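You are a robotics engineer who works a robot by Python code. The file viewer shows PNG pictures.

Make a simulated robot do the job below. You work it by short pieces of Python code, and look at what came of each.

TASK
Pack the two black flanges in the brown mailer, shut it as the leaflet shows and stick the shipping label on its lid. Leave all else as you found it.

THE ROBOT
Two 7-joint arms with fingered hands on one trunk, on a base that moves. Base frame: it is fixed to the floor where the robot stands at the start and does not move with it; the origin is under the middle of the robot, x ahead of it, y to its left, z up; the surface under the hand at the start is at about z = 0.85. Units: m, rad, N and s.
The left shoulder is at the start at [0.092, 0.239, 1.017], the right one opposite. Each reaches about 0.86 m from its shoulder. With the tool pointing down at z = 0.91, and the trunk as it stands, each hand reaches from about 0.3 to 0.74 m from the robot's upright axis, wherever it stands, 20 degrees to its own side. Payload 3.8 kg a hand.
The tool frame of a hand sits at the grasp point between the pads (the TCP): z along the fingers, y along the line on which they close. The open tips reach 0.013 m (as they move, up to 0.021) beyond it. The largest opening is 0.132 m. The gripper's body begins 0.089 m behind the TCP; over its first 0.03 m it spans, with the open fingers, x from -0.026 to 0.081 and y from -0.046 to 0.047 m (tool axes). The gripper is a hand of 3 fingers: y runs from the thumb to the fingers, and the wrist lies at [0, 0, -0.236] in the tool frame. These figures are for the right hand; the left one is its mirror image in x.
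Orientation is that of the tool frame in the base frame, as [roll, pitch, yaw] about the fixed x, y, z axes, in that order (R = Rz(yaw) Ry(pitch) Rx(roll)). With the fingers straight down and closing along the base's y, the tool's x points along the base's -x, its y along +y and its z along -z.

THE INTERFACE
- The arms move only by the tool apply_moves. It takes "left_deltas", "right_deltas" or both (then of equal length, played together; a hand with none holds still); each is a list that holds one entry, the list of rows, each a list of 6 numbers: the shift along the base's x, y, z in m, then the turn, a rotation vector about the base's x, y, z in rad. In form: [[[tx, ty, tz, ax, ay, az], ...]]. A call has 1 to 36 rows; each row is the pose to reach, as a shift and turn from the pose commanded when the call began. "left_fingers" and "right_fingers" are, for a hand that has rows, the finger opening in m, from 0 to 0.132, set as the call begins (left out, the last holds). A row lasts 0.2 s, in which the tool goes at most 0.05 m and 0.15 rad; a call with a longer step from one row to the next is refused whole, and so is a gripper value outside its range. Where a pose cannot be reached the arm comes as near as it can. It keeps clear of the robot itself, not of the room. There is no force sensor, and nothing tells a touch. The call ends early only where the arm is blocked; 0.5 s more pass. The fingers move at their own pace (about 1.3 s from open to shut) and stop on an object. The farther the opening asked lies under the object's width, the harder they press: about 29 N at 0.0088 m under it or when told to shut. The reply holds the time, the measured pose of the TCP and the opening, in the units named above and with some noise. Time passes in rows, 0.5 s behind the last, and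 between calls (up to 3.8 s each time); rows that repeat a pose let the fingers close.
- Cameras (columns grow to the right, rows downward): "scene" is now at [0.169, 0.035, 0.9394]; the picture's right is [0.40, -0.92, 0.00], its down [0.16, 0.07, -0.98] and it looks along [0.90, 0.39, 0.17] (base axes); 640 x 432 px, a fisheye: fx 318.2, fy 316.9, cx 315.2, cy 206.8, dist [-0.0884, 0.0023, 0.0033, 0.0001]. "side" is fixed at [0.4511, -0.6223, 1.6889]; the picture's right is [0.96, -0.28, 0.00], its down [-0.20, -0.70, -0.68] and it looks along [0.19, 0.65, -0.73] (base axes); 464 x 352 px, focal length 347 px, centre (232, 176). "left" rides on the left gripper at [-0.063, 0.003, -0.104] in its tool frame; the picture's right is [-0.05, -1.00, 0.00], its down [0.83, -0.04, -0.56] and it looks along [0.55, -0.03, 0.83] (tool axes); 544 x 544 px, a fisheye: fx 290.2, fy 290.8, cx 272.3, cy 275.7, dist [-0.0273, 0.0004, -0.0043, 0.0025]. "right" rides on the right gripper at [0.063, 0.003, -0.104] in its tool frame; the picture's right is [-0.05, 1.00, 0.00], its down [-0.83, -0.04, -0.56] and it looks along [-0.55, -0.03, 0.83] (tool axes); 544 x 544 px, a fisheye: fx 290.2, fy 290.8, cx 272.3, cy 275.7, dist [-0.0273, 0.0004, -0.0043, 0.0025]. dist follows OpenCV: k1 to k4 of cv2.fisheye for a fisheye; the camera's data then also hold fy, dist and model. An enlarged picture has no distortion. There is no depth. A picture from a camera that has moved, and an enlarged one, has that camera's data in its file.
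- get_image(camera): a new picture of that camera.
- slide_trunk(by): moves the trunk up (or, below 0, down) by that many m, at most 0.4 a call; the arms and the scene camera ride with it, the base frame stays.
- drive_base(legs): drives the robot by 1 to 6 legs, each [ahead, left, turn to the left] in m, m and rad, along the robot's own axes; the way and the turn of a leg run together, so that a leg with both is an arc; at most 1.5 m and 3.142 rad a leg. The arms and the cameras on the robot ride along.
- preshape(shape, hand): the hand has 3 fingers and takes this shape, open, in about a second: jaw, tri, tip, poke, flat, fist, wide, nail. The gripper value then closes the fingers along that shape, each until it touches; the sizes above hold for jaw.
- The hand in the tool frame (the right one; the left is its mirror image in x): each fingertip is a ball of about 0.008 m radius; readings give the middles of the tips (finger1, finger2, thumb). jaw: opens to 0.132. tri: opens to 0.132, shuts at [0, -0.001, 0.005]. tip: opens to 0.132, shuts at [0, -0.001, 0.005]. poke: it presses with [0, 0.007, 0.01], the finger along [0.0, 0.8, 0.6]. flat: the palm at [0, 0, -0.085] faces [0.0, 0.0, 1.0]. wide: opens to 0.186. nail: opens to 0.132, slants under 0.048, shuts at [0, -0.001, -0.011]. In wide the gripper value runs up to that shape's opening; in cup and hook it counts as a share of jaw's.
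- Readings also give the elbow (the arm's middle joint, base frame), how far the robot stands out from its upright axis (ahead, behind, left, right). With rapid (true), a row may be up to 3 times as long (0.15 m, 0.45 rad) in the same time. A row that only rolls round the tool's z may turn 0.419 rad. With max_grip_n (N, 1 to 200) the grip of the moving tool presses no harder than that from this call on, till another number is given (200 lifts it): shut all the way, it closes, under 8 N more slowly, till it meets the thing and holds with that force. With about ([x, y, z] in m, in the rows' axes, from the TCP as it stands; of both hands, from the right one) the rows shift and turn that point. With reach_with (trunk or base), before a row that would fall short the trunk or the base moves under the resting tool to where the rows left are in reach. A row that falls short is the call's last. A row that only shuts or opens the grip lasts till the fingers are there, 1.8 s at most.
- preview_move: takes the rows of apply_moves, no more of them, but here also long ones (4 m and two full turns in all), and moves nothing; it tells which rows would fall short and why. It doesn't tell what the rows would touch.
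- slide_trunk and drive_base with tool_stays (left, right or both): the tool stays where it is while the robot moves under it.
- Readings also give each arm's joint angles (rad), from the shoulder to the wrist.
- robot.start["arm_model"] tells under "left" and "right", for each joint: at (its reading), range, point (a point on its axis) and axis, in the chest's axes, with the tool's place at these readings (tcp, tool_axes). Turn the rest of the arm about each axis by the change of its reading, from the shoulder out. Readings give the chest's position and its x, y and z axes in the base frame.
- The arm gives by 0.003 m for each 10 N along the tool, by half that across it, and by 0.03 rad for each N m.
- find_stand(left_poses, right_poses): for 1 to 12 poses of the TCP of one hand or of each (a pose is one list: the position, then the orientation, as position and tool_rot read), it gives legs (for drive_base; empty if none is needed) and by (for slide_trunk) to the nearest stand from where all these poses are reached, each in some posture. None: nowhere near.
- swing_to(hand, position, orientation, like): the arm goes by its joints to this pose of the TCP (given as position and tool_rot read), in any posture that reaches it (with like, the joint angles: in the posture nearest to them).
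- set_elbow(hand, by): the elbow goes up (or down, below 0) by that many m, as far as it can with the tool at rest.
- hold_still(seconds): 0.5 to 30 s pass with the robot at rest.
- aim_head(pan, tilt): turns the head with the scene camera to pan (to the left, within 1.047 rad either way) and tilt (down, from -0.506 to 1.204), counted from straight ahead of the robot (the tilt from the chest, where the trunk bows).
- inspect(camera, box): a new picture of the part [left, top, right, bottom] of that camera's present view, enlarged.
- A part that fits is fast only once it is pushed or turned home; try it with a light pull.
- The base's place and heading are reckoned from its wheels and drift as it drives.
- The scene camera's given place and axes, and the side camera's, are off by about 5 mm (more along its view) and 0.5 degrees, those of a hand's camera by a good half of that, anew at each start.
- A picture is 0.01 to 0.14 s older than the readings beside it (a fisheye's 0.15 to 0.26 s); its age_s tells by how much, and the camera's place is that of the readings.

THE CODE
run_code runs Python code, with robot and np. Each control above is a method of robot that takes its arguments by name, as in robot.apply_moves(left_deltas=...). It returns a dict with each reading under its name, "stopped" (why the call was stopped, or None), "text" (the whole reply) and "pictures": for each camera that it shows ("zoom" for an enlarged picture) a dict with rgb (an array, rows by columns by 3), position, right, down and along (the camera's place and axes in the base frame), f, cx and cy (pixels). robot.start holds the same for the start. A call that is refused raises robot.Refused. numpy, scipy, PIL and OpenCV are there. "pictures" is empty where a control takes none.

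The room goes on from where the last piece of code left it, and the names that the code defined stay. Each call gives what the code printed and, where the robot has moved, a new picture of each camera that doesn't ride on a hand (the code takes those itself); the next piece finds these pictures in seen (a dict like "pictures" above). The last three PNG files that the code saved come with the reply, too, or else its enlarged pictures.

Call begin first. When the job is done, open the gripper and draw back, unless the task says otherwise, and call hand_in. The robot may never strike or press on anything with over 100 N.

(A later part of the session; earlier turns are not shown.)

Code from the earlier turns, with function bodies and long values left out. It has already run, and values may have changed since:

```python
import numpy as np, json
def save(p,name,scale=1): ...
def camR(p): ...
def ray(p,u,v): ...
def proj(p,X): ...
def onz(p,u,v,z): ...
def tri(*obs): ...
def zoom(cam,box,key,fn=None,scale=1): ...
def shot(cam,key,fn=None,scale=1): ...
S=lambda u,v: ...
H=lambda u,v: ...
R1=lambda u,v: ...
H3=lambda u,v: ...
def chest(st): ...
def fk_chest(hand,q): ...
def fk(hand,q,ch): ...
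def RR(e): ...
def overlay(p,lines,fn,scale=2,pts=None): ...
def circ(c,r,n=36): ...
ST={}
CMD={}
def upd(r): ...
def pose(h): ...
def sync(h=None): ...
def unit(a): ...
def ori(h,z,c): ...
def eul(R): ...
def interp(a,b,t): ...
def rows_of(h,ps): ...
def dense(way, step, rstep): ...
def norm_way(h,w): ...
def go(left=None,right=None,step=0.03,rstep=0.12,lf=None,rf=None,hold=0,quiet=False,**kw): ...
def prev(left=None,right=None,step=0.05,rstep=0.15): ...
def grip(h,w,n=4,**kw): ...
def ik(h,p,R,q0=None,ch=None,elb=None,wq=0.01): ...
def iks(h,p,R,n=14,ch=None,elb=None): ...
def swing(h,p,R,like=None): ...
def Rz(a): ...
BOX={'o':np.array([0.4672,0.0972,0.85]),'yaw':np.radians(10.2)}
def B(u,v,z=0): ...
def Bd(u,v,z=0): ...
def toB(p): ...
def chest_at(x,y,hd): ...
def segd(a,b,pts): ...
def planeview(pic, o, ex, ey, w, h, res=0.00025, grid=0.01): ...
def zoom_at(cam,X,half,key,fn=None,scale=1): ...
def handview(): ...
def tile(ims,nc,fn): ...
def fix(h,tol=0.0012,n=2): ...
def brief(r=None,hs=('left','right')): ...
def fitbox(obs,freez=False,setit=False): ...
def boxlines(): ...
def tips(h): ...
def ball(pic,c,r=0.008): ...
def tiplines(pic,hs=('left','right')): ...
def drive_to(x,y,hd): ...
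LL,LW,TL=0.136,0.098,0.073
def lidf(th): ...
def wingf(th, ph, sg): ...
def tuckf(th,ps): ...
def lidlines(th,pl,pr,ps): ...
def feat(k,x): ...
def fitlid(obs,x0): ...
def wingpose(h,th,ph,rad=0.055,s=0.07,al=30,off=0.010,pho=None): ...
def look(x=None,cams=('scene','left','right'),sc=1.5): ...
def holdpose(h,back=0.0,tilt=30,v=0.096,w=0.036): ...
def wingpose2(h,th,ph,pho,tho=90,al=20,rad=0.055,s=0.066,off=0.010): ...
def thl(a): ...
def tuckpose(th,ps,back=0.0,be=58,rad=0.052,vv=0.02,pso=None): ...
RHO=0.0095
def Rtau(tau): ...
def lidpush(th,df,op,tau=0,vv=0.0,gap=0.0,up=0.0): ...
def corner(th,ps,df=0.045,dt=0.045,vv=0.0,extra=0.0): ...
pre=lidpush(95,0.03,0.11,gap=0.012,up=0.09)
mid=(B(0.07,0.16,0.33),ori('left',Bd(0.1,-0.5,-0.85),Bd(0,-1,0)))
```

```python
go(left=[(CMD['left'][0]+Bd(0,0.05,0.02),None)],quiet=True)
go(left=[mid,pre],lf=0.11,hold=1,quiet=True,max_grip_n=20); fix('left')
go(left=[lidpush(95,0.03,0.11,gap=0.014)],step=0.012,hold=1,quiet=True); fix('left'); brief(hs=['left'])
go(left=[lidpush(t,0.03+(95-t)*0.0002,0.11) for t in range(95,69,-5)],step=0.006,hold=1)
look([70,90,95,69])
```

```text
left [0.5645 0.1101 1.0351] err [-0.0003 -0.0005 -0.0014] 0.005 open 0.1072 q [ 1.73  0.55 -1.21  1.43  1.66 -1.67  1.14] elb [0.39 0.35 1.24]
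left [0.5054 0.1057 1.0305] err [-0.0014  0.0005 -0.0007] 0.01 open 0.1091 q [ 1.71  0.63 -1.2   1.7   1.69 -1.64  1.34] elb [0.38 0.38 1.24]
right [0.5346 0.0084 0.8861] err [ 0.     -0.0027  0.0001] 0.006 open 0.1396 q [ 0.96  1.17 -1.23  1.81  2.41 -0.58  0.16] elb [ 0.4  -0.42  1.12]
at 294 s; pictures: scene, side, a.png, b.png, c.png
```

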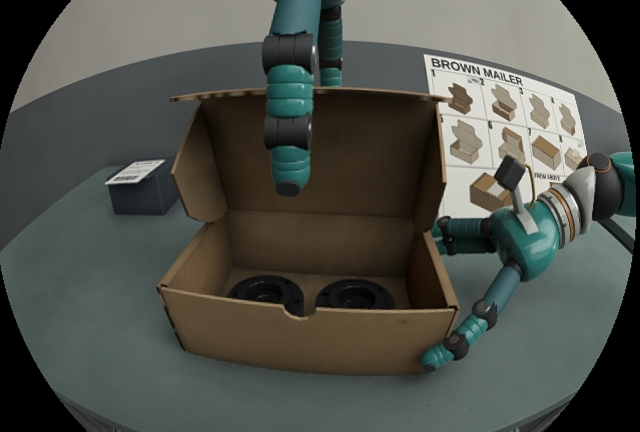

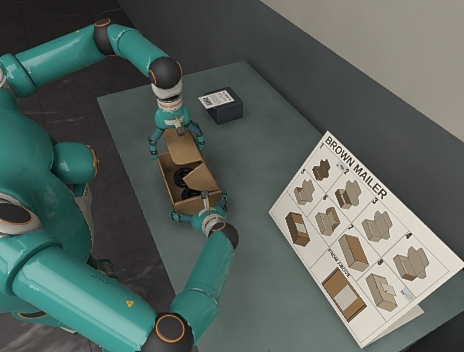

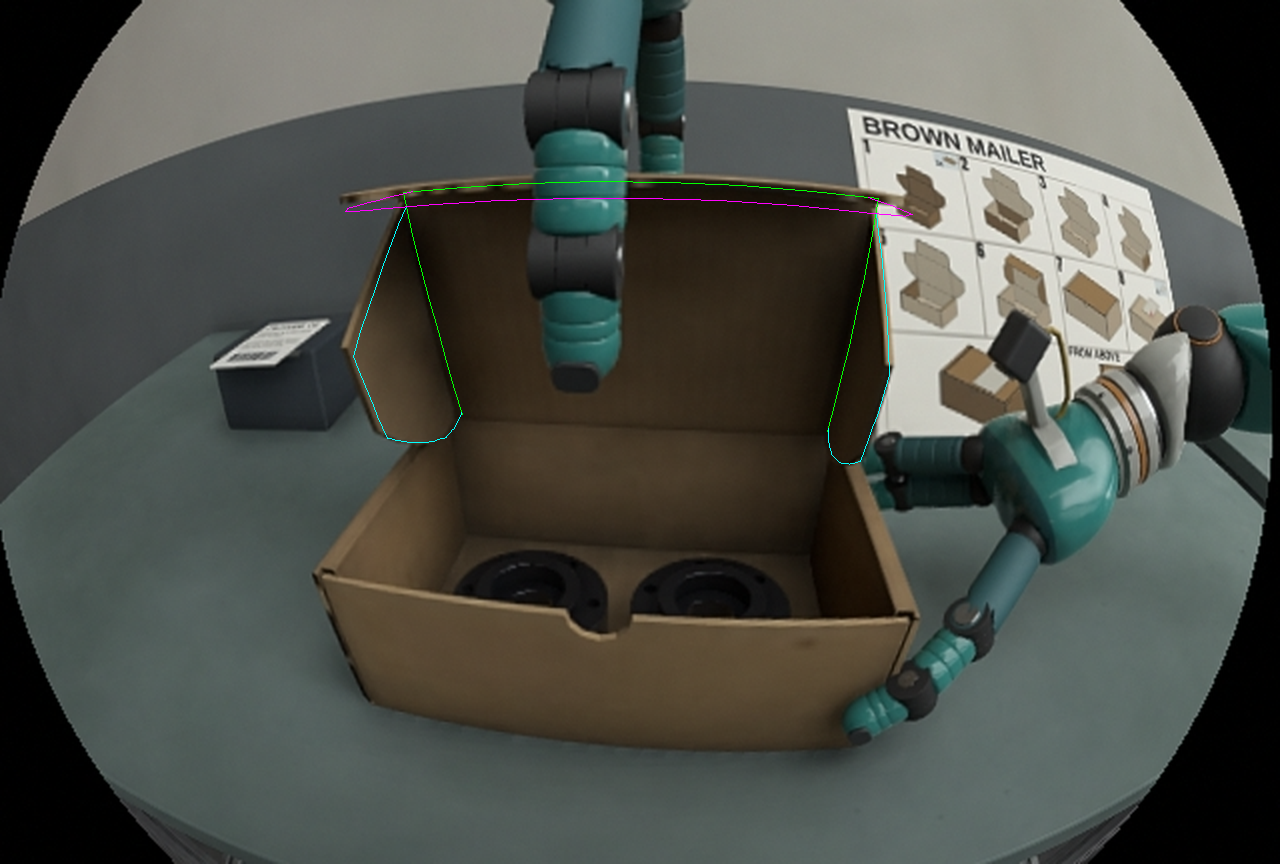

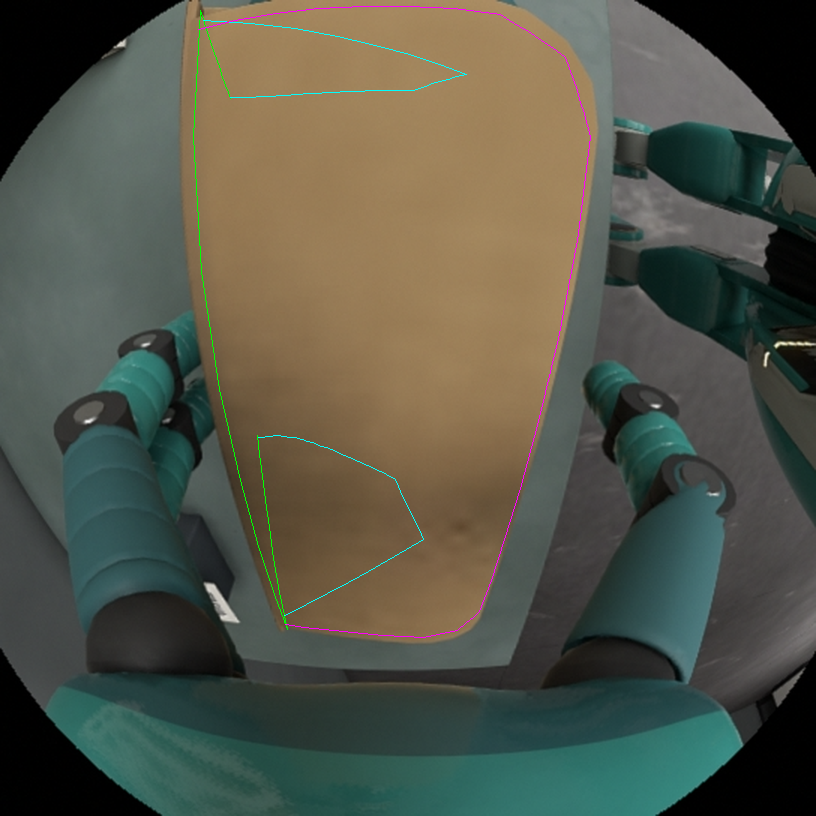

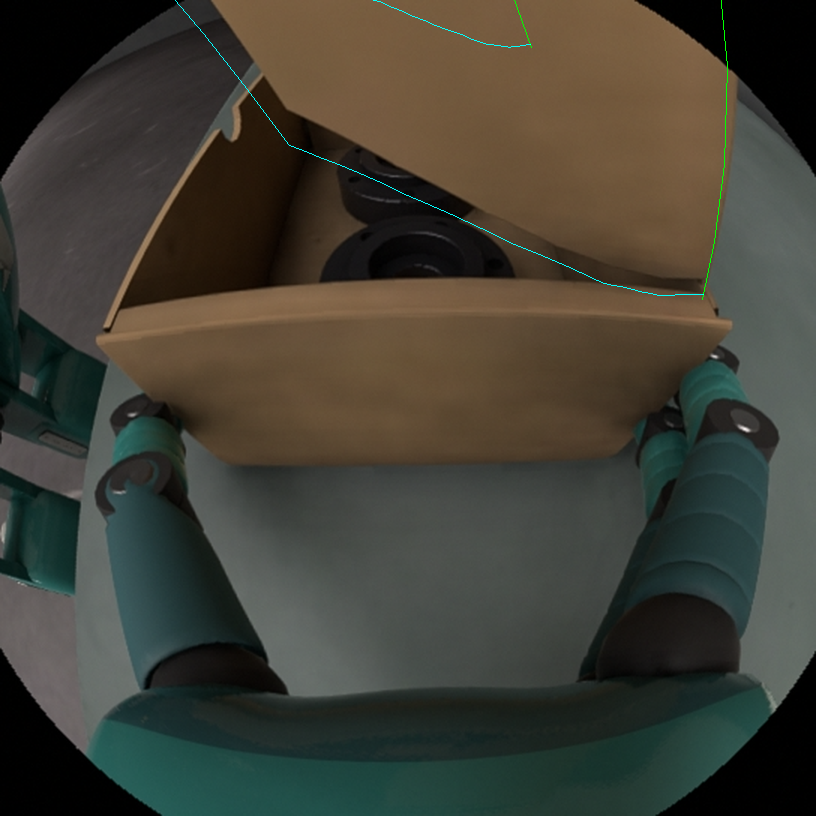

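```python
print(ST['right_fingertips'])
grip('right',0.136,n=3,quiet=True); print(ST['right_fingertips'],ST['right_opening'])
go(left=[lidpush(t,0.03+(95-t)*0.0002,0.11) for t in (67,64,61,58,56)],step=0.004,hold=1)
zoom('scene',[140,130,280,310],'z','a.png',1.5)
p=shot('right','right'); overlay(p,lidlines(56,90,95,69),'b.png',1.5)
```

```text
[[0.0116, 0.082, -0.0004], [-0.0118, 0.0749, 0.004], [-0.0001, -0.0798, 0.0012]]
[[0.0119, 0.0822, 0.0013], [-0.0118, 0.0749, 0.004], [-0.0003, -0.0789, 0.0011]] 0.1401
left [0.4843 0.1031 1.0188] err [-0.0012 -0.0002 -0.0009] 0.012 open 0.1094 q [ 1.69  0.64 -1.21  1.8   1.67 -1.63  1.42] elb [0.38 0.38 1.24]
right [0.5346 0.0083 0.8862] err [ 0.     -0.0028  0.0002] 0.007 open 0.1401 q [ 0.96  1.17 -1.23  1.81  2.41 -0.58  0.16] elb [ 0.4  -0.42  1.12]
at 297 s; pictures: scene, side, a.png, b.png
```

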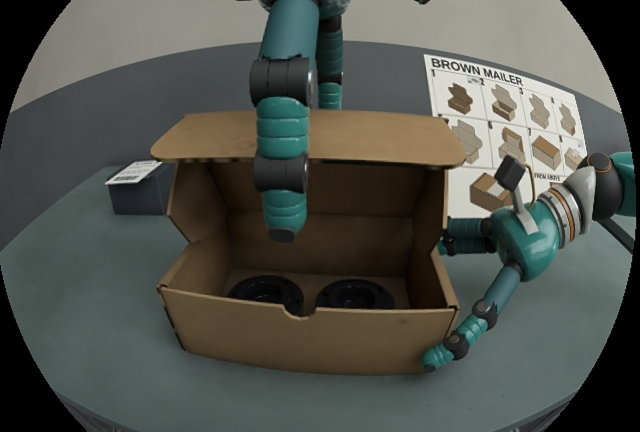

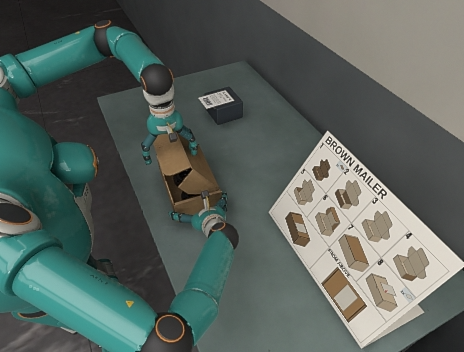

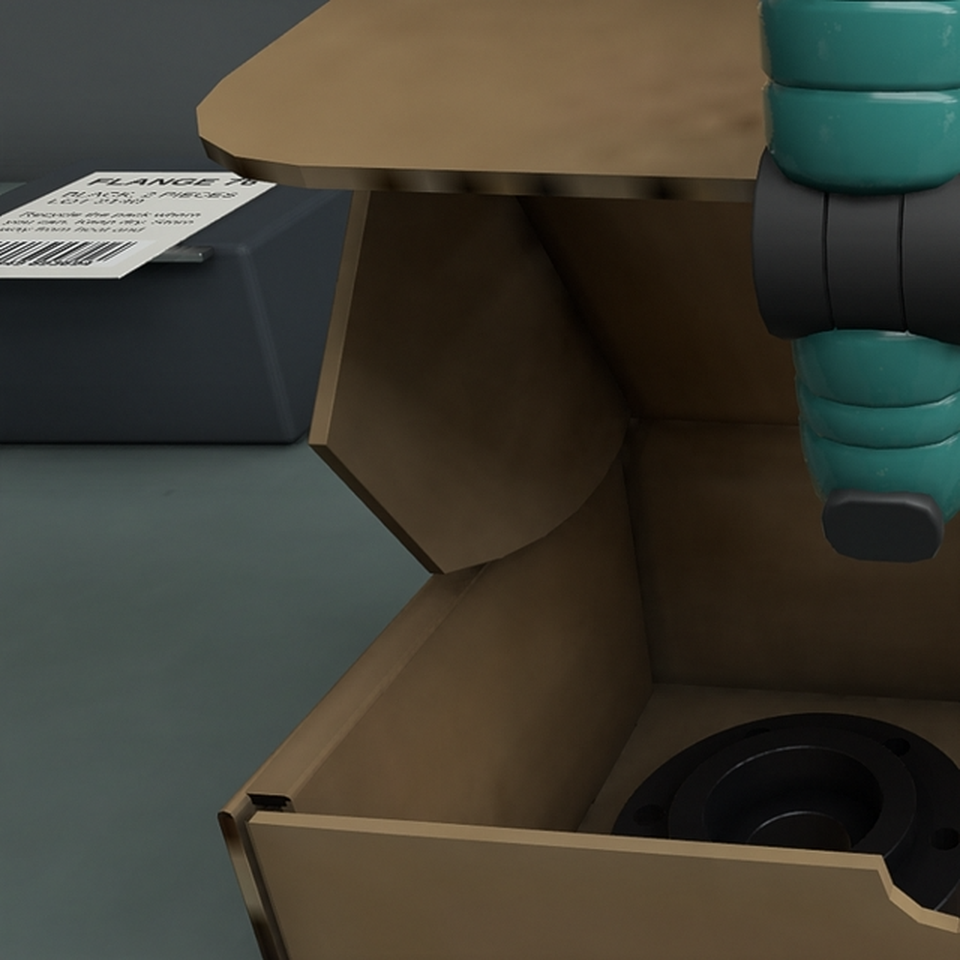

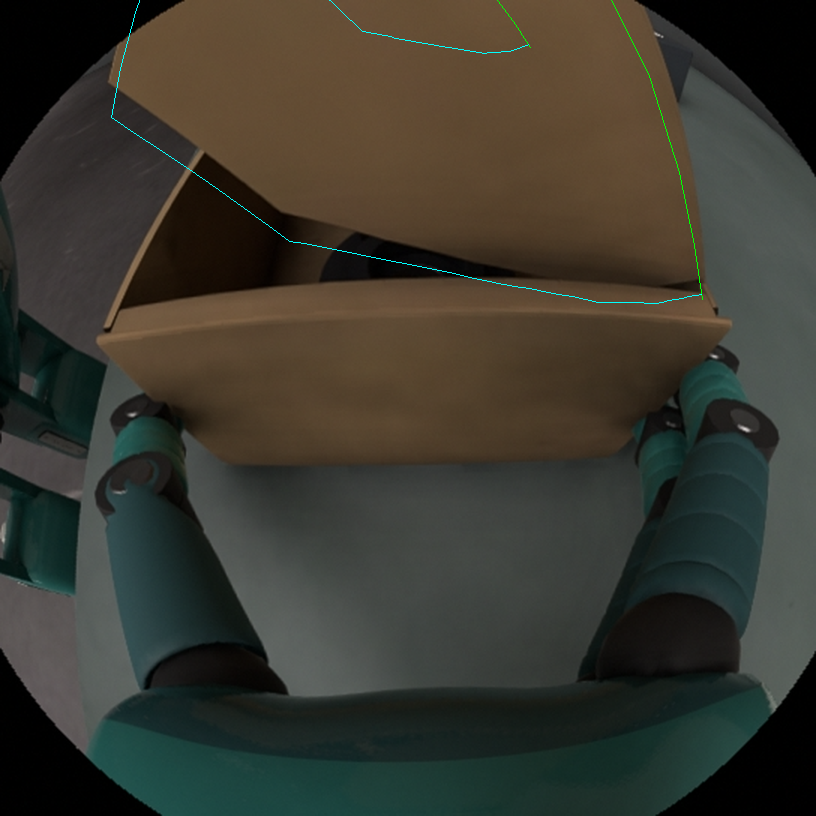

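```python
go(left=[lidpush(t,0.038+(56-t)*0.0005,0.11) for t in (54,52,50,48,46)],step=0.004,hold=1)
zoom('scene',[140,150,280,330],'z','a.png',1.2)
zoom('scene',[350,160,490,340],'z','b.png',1.2)
p=shot('left','left'); overlay(p,lidlines(46,90,95,69),'c.png',1.5)
```

```text
left [0.4715 0.1017 1.0054] err [-0.0033 -0.0006 -0.0011] 0.01 open 0.11 q [ 1.66  0.64 -1.22  1.85  1.65 -1.61  1.46] elb [0.38 0.39 1.23]
right [0.5346 0.0083 0.8862] err [ 0.     -0.0028  0.0002] 0.007 open 0.1401 q [ 0.96  1.17 -1.23  1.81  2.41 -0.58  0.16] elb [ 0.4  -0.42  1.12]
at 299 s; pictures: scene, side, a.png, b.png, c.png
```

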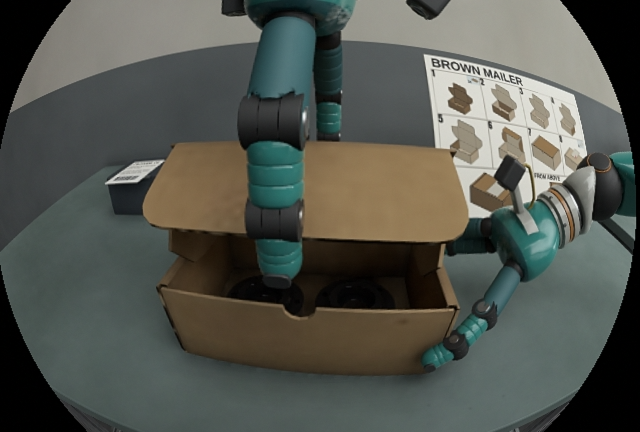

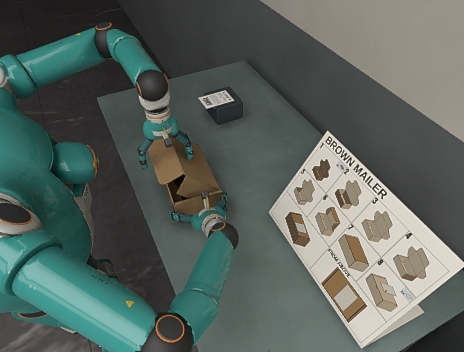

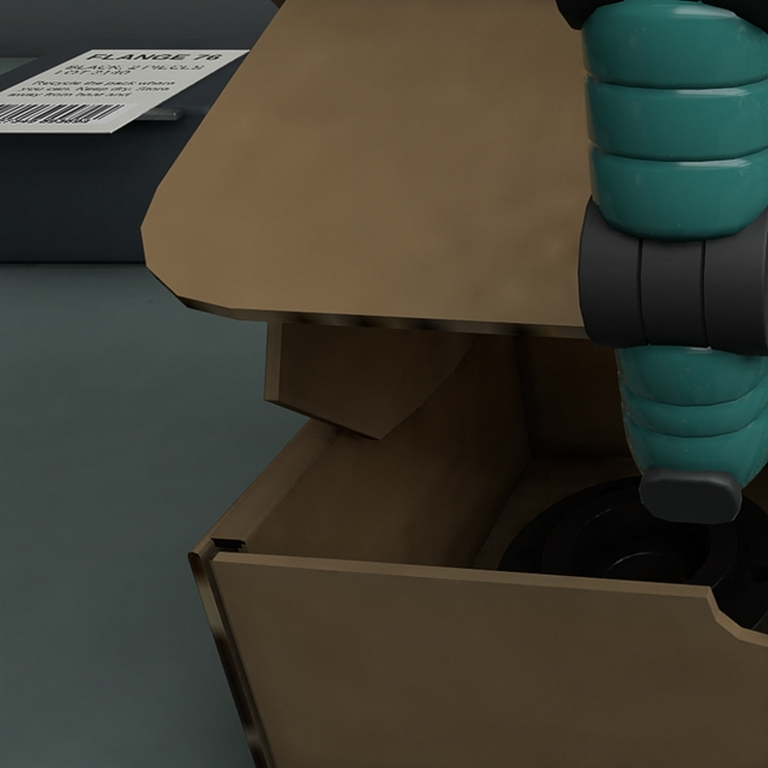

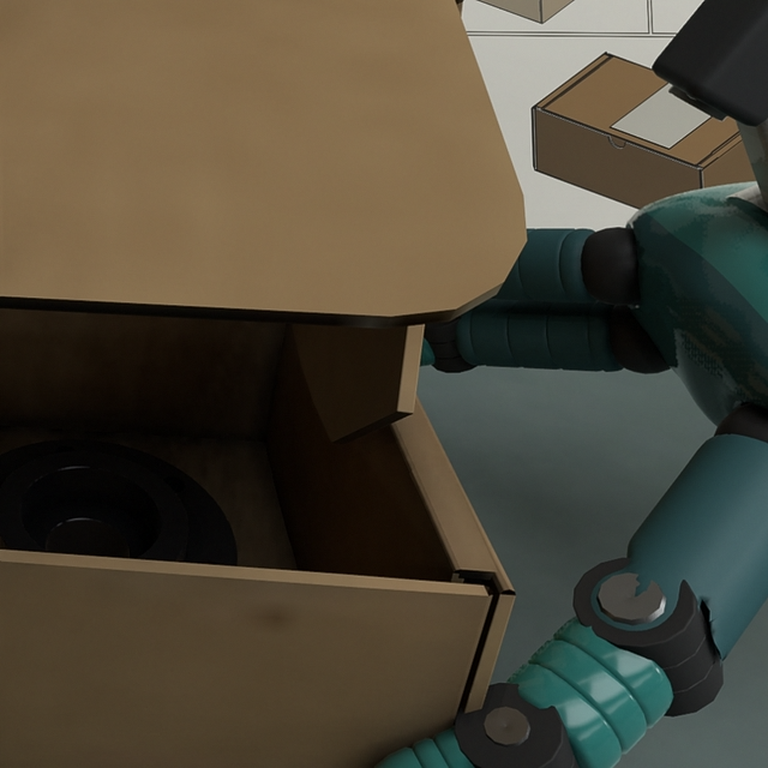

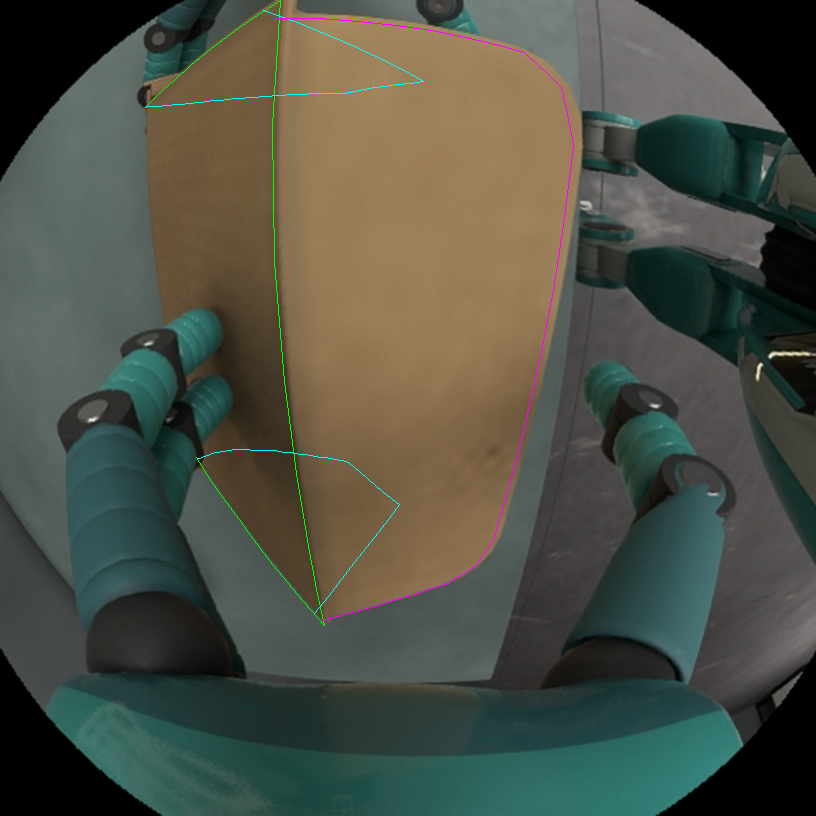

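```python
sync('left')
(pc,Rc),op0=corner(46,69); tau0=np.degrees(np.arcsin((Rz(-BOX['yaw'])@Rc[:,2])[0])); print(tau0,op0)
go(left=[lidpush(46,0.045,0.11,tau=t) for t in np.linspace(0,tau0,4)],step=0.004,rstep=0.05,quiet=True)
for op in (0.100,0.090,0.080,0.072):
    go(left=[lidpush(46,0.045,op,tau=tau0)],lf=op,step=0.01,quiet=True)
for ps in (80,90,100):
    pR,op=corner(46,ps); go(left=[pR],lf=op,step=0.005,rstep=0.06,quiet=True); print(ps,op,ST['left_opening'])
brief(); print(ST['left_fingertips'])
look([46,90,95,100])
```

```text
-11.500000000000062 0.06793307547755323
80 0.06415696446475225 0.0575
90 0.06007463914933367 0.0602
100 0.05540572929104909 0.055
left [0.5031 0.1048 1.0016] err [ 0.0005 -0.     -0.0004] 0.011 open 0.055 q [ 1.66  0.64 -1.24  1.78  1.6  -1.58  1.39] elb [0.38 0.38 1.23]
right [0.5347 0.0084 0.8862] err [ 0.0001 -0.0027  0.0002] 0.007 open 0.1401 q [ 0.96  1.16 -1.23  1.81  2.41 -0.58  0.16] elb [ 0.4  -0.42  1.12]
[[-0.0117, 0.0338, 0.0042], [0.012, 0.0348, 0.0054], [-0.0001, -0.0375, 0.0042]]
at 306 s; pictures: scene, side, a.png, b.png, c.png
```

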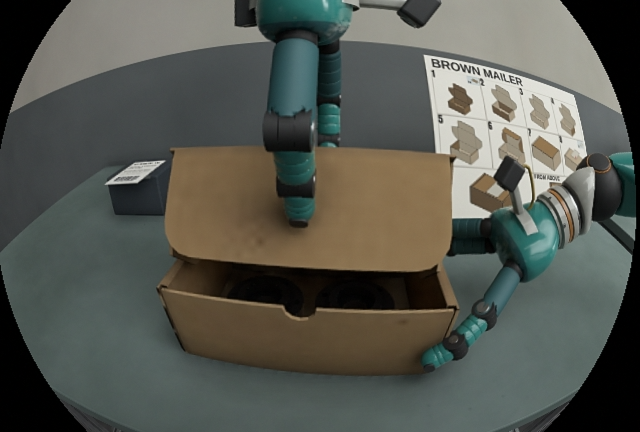

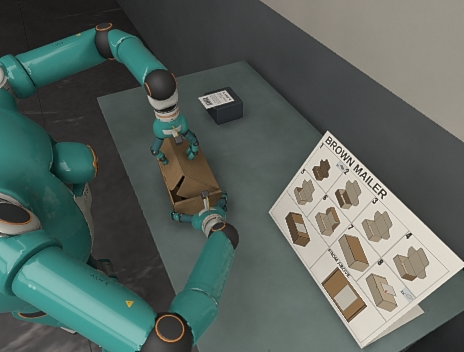

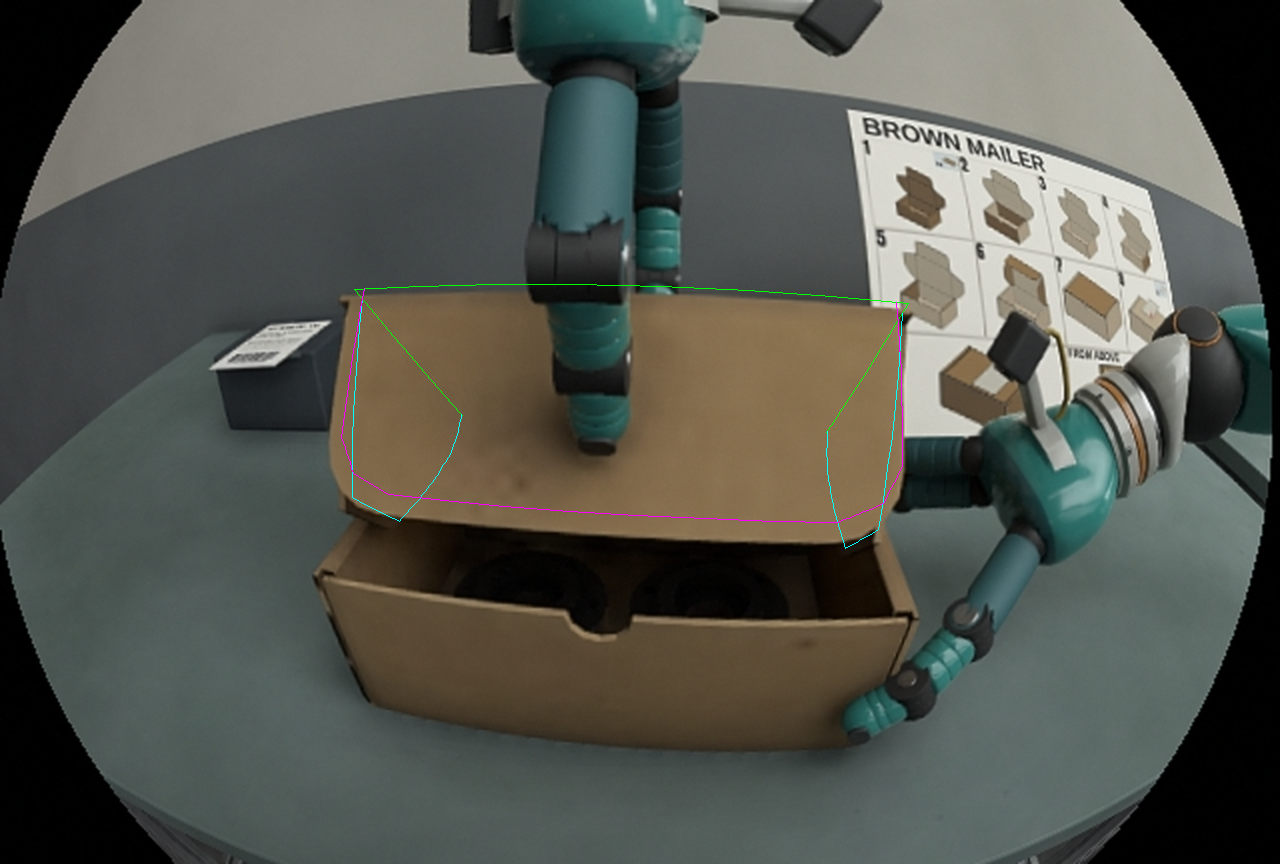

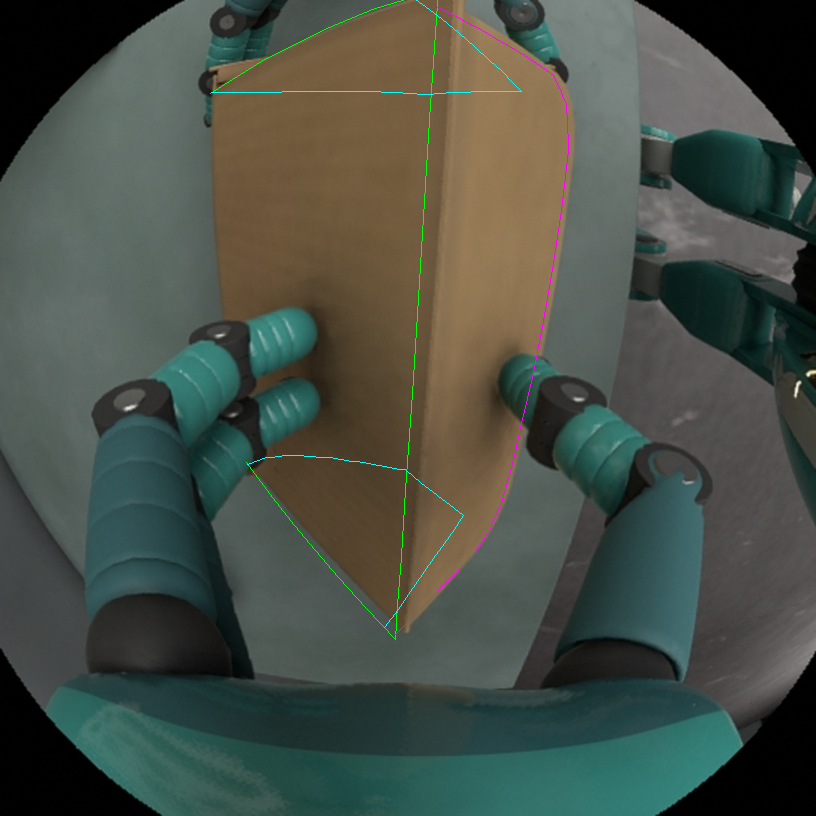

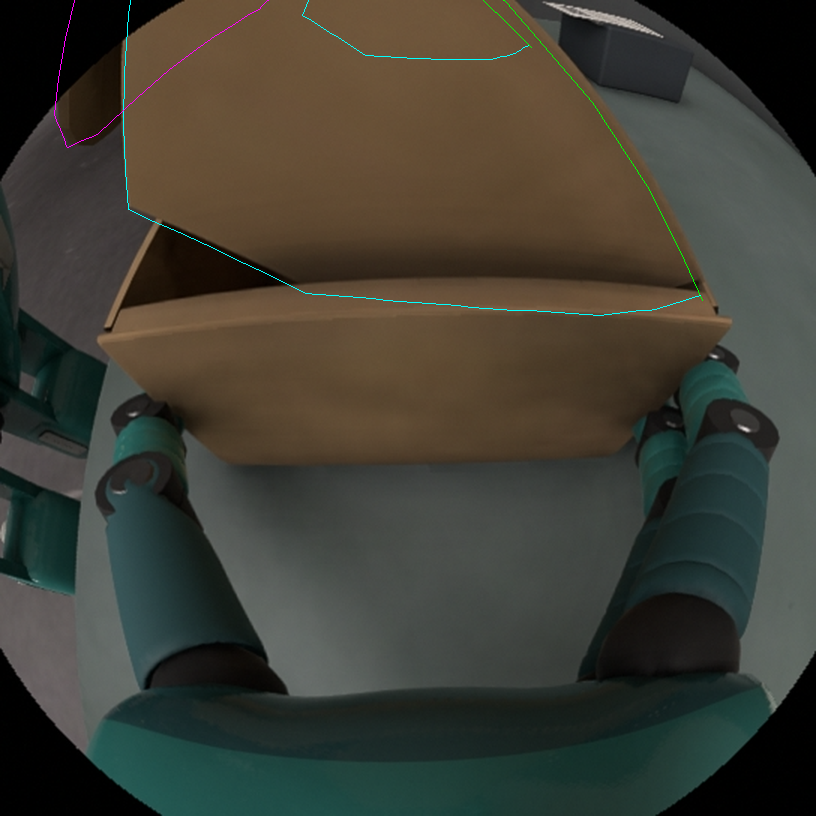

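```python
pR,op=corner(46,108); go(left=[pR],lf=op,step=0.005,rstep=0.06,quiet=True); print(op,ST['left_opening'])
go(left=[corner(t,108)[0] for t in (44,42,40)],step=0.004,rstep=0.06,hold=1); print(ST['left_fingertips'])
zoom('right',[20,80,200,260],'z','a.png',1.5)
zoom('side',[150,130,230,230],'z2','b.png',2)
p=shot('scene','scene'); overlay(p,lidlines(37.5,90,95,110),'c.png',2)
```

```text
0.051271995599446535 0.0522
left [0.4986 0.1041 0.9907] err [ 0.0009 -0.0003  0.0008] 0.014 open 0.0502 q [ 1.65  0.66 -1.28  1.96  1.41 -1.53  1.55] elb [0.38 0.39 1.23]
right [0.5346 0.0084 0.8863] err [ 0.     -0.0027  0.0003] 0.007 open 0.1401 q [ 0.96  1.17 -1.23  1.81  2.41 -0.58  0.16] elb [ 0.4  -0.42  1.12]
[[-0.012, 0.0329, 0.0051], [0.012, 0.0334, 0.0049], [0.0002, -0.0342, 0.0043]]
at 309 s; pictures: scene, side, a.png, b.png, c.png
```

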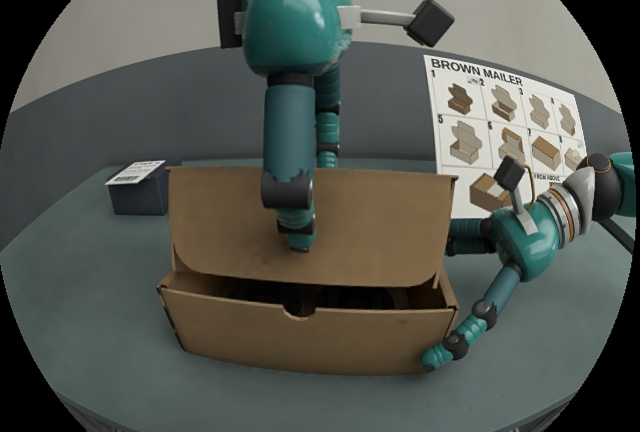

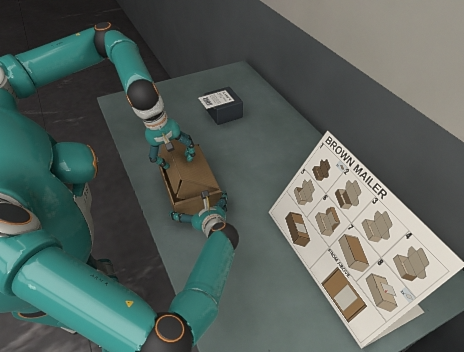

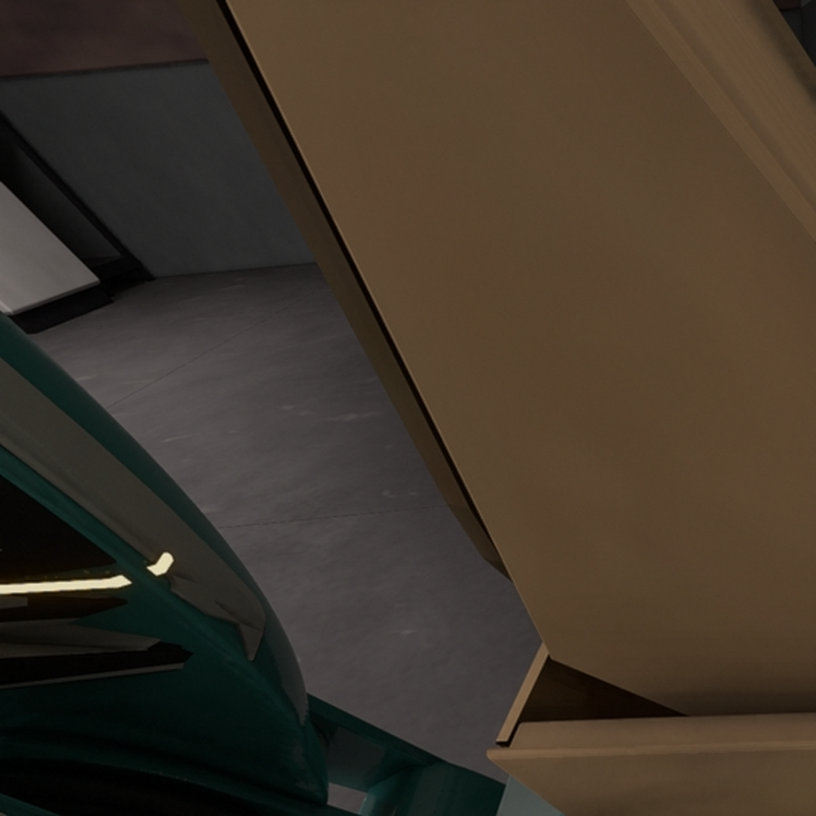

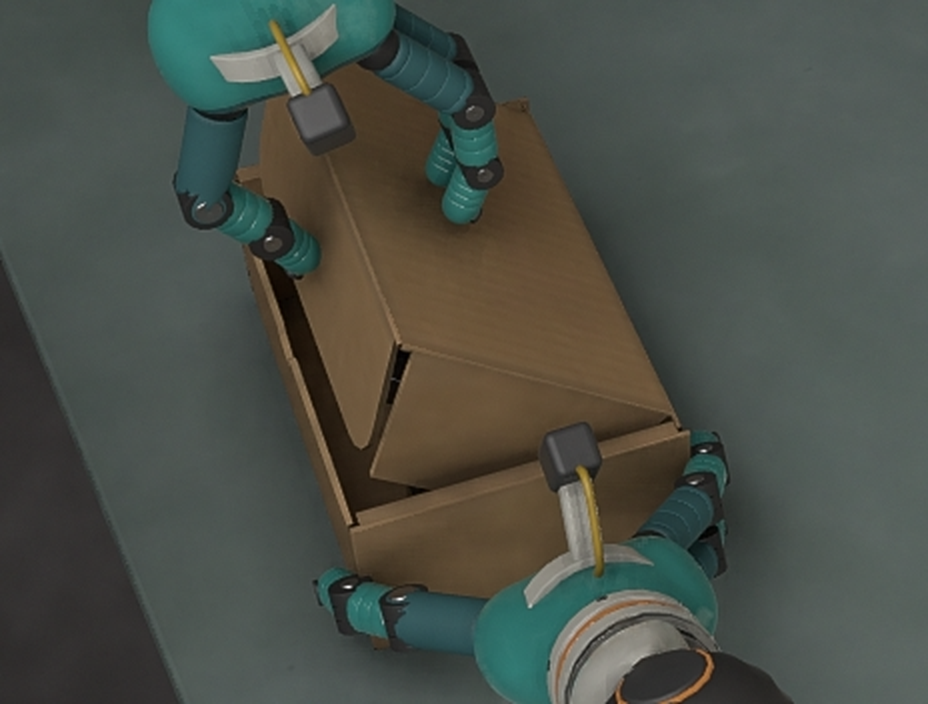

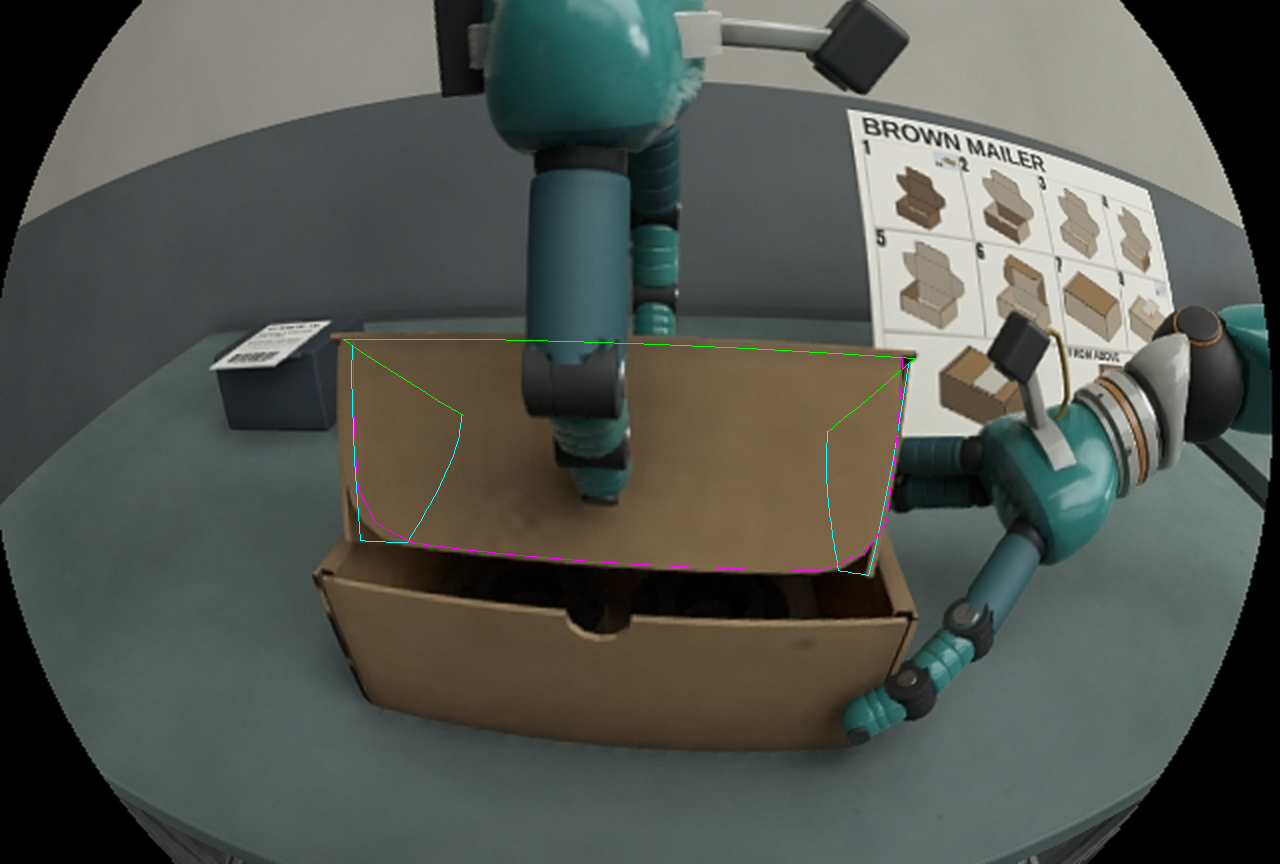

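```python
go(left=[corner(t,108)[0] for t in (38,36,34,32)],step=0.004,rstep=0.06,hold=1,quiet=True)
zoom('side',[150,130,230,230],'z2','a.png',1.5)
go(left=[corner(t,108)[0] for t in (30,28,26,25)],step=0.004,rstep=0.06,hold=1); print(ST['left_fingertips'])
zoom('side',[150,130,230,230],'z2','b.png',1.5)
p=shot('scene','scene'); overlay(p,lidlines(23,90,95,110),'c.png',2)
```

```text
left [0.4861 0.1028 0.9637] err [ 0.0011 -0.0004  0.0012] 0.01 open 0.0511 q [ 1.62  0.64 -1.4   2.19  1.04 -1.54  1.82] elb [0.38 0.39 1.21]
right [0.5348 0.0084 0.8863] err [ 0.0002 -0.0027  0.0003] 0.007 open 0.14 q [ 0.95  1.16 -1.23  1.81  2.41 -0.58  0.16] elb [ 0.4  -0.42  1.12]
[[-0.012, 0.0329, 0.0051], [0.012, 0.0334, 0.0049], [0.0002, -0.0356, 0.0042]]
at 313 s; pictures: scene, side, a.png, b.png, c.png
```

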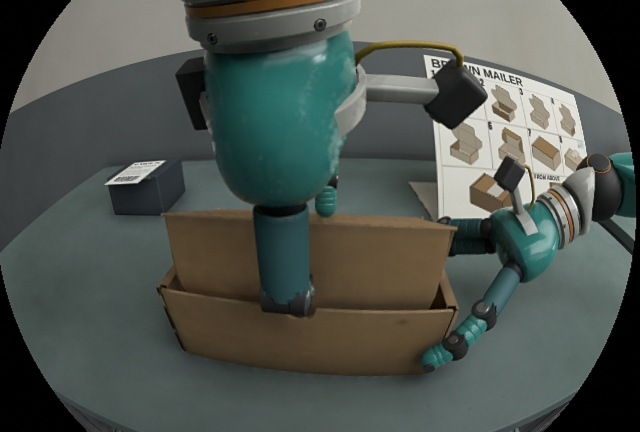

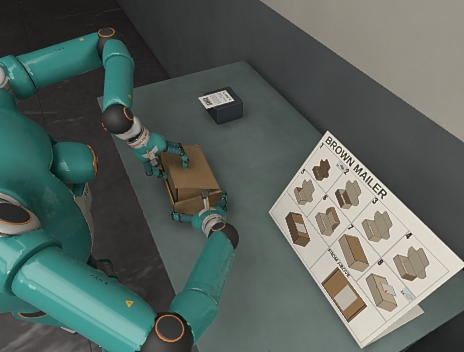

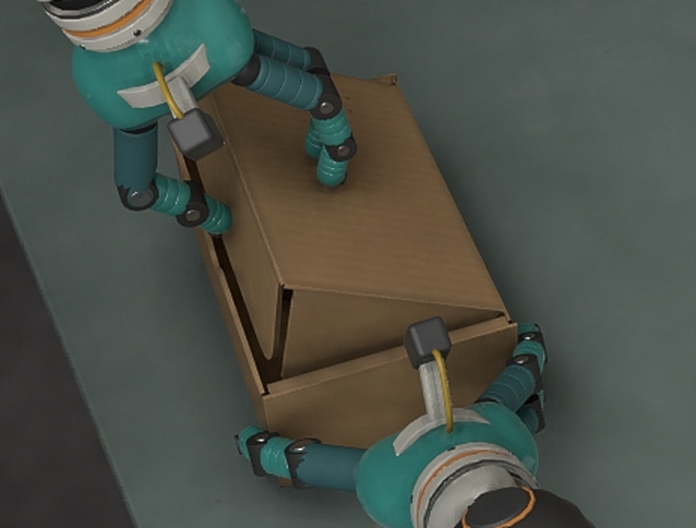

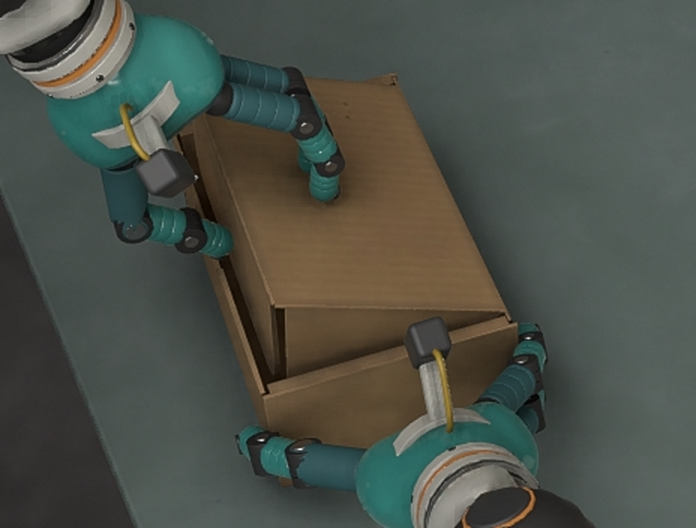

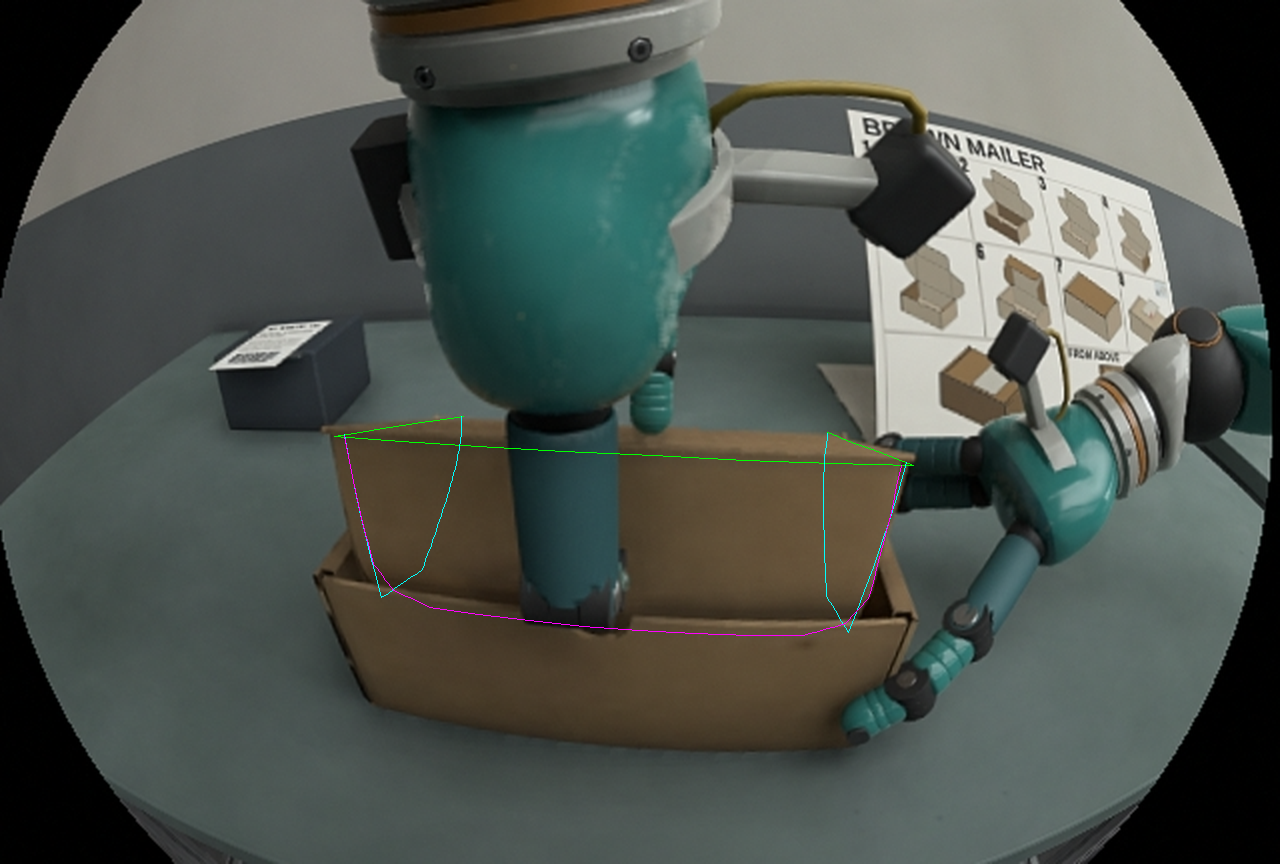

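```python
(pc,Rc),op=corner(25,108); tau1=np.degrees(np.arcsin((Rz(-BOX['yaw'])@Rc[:,2])[0])); print(tau1,op)
go(left=[lidpush(25-1.0*i/6,0.045-0.008*i/6,op,tau=tau1*(1-i/6)) for i in range(1,7)],step=0.005,rstep=0.06,hold=1,quiet=True)
zoom('side',[150,130,230,230],'z2','a.png',1.5)
go(left=[lidpush(t,0.03+0.007*t/24,op) for t in np.arange(22,3,-2)],step=0.004,hold=1); print(ST['left_fingertips'])
zoom('side',[150,130,230,230],'z2','b.png',1.5)
p=shot('right','right'); overlay(p,[],'c.png',1.5)
```

```text
28.999999999999915 0.051271995599446465
left [0.4593 0.1021 0.9506] err [0.0012 0.0014 0.0008] 0.009 open 0.0511 q [ 1.58  0.63 -1.3   1.9   1.56 -1.52  1.48] elb [0.38 0.39 1.2 ]
right [0.5348 0.0084 0.8862] err [ 0.0002 -0.0027  0.0002] 0.007 open 0.14 q [ 0.96  1.16 -1.23  1.81  2.41 -0.58  0.16] elb [ 0.4  -0.42  1.12]
[[-0.0119, 0.0341, 0.0045], [0.0119, 0.0335, 0.0049], [0.0002, -0.0356, 0.0042]]
at 318 s; pictures: scene, side, a.png, b.png, c.png
```

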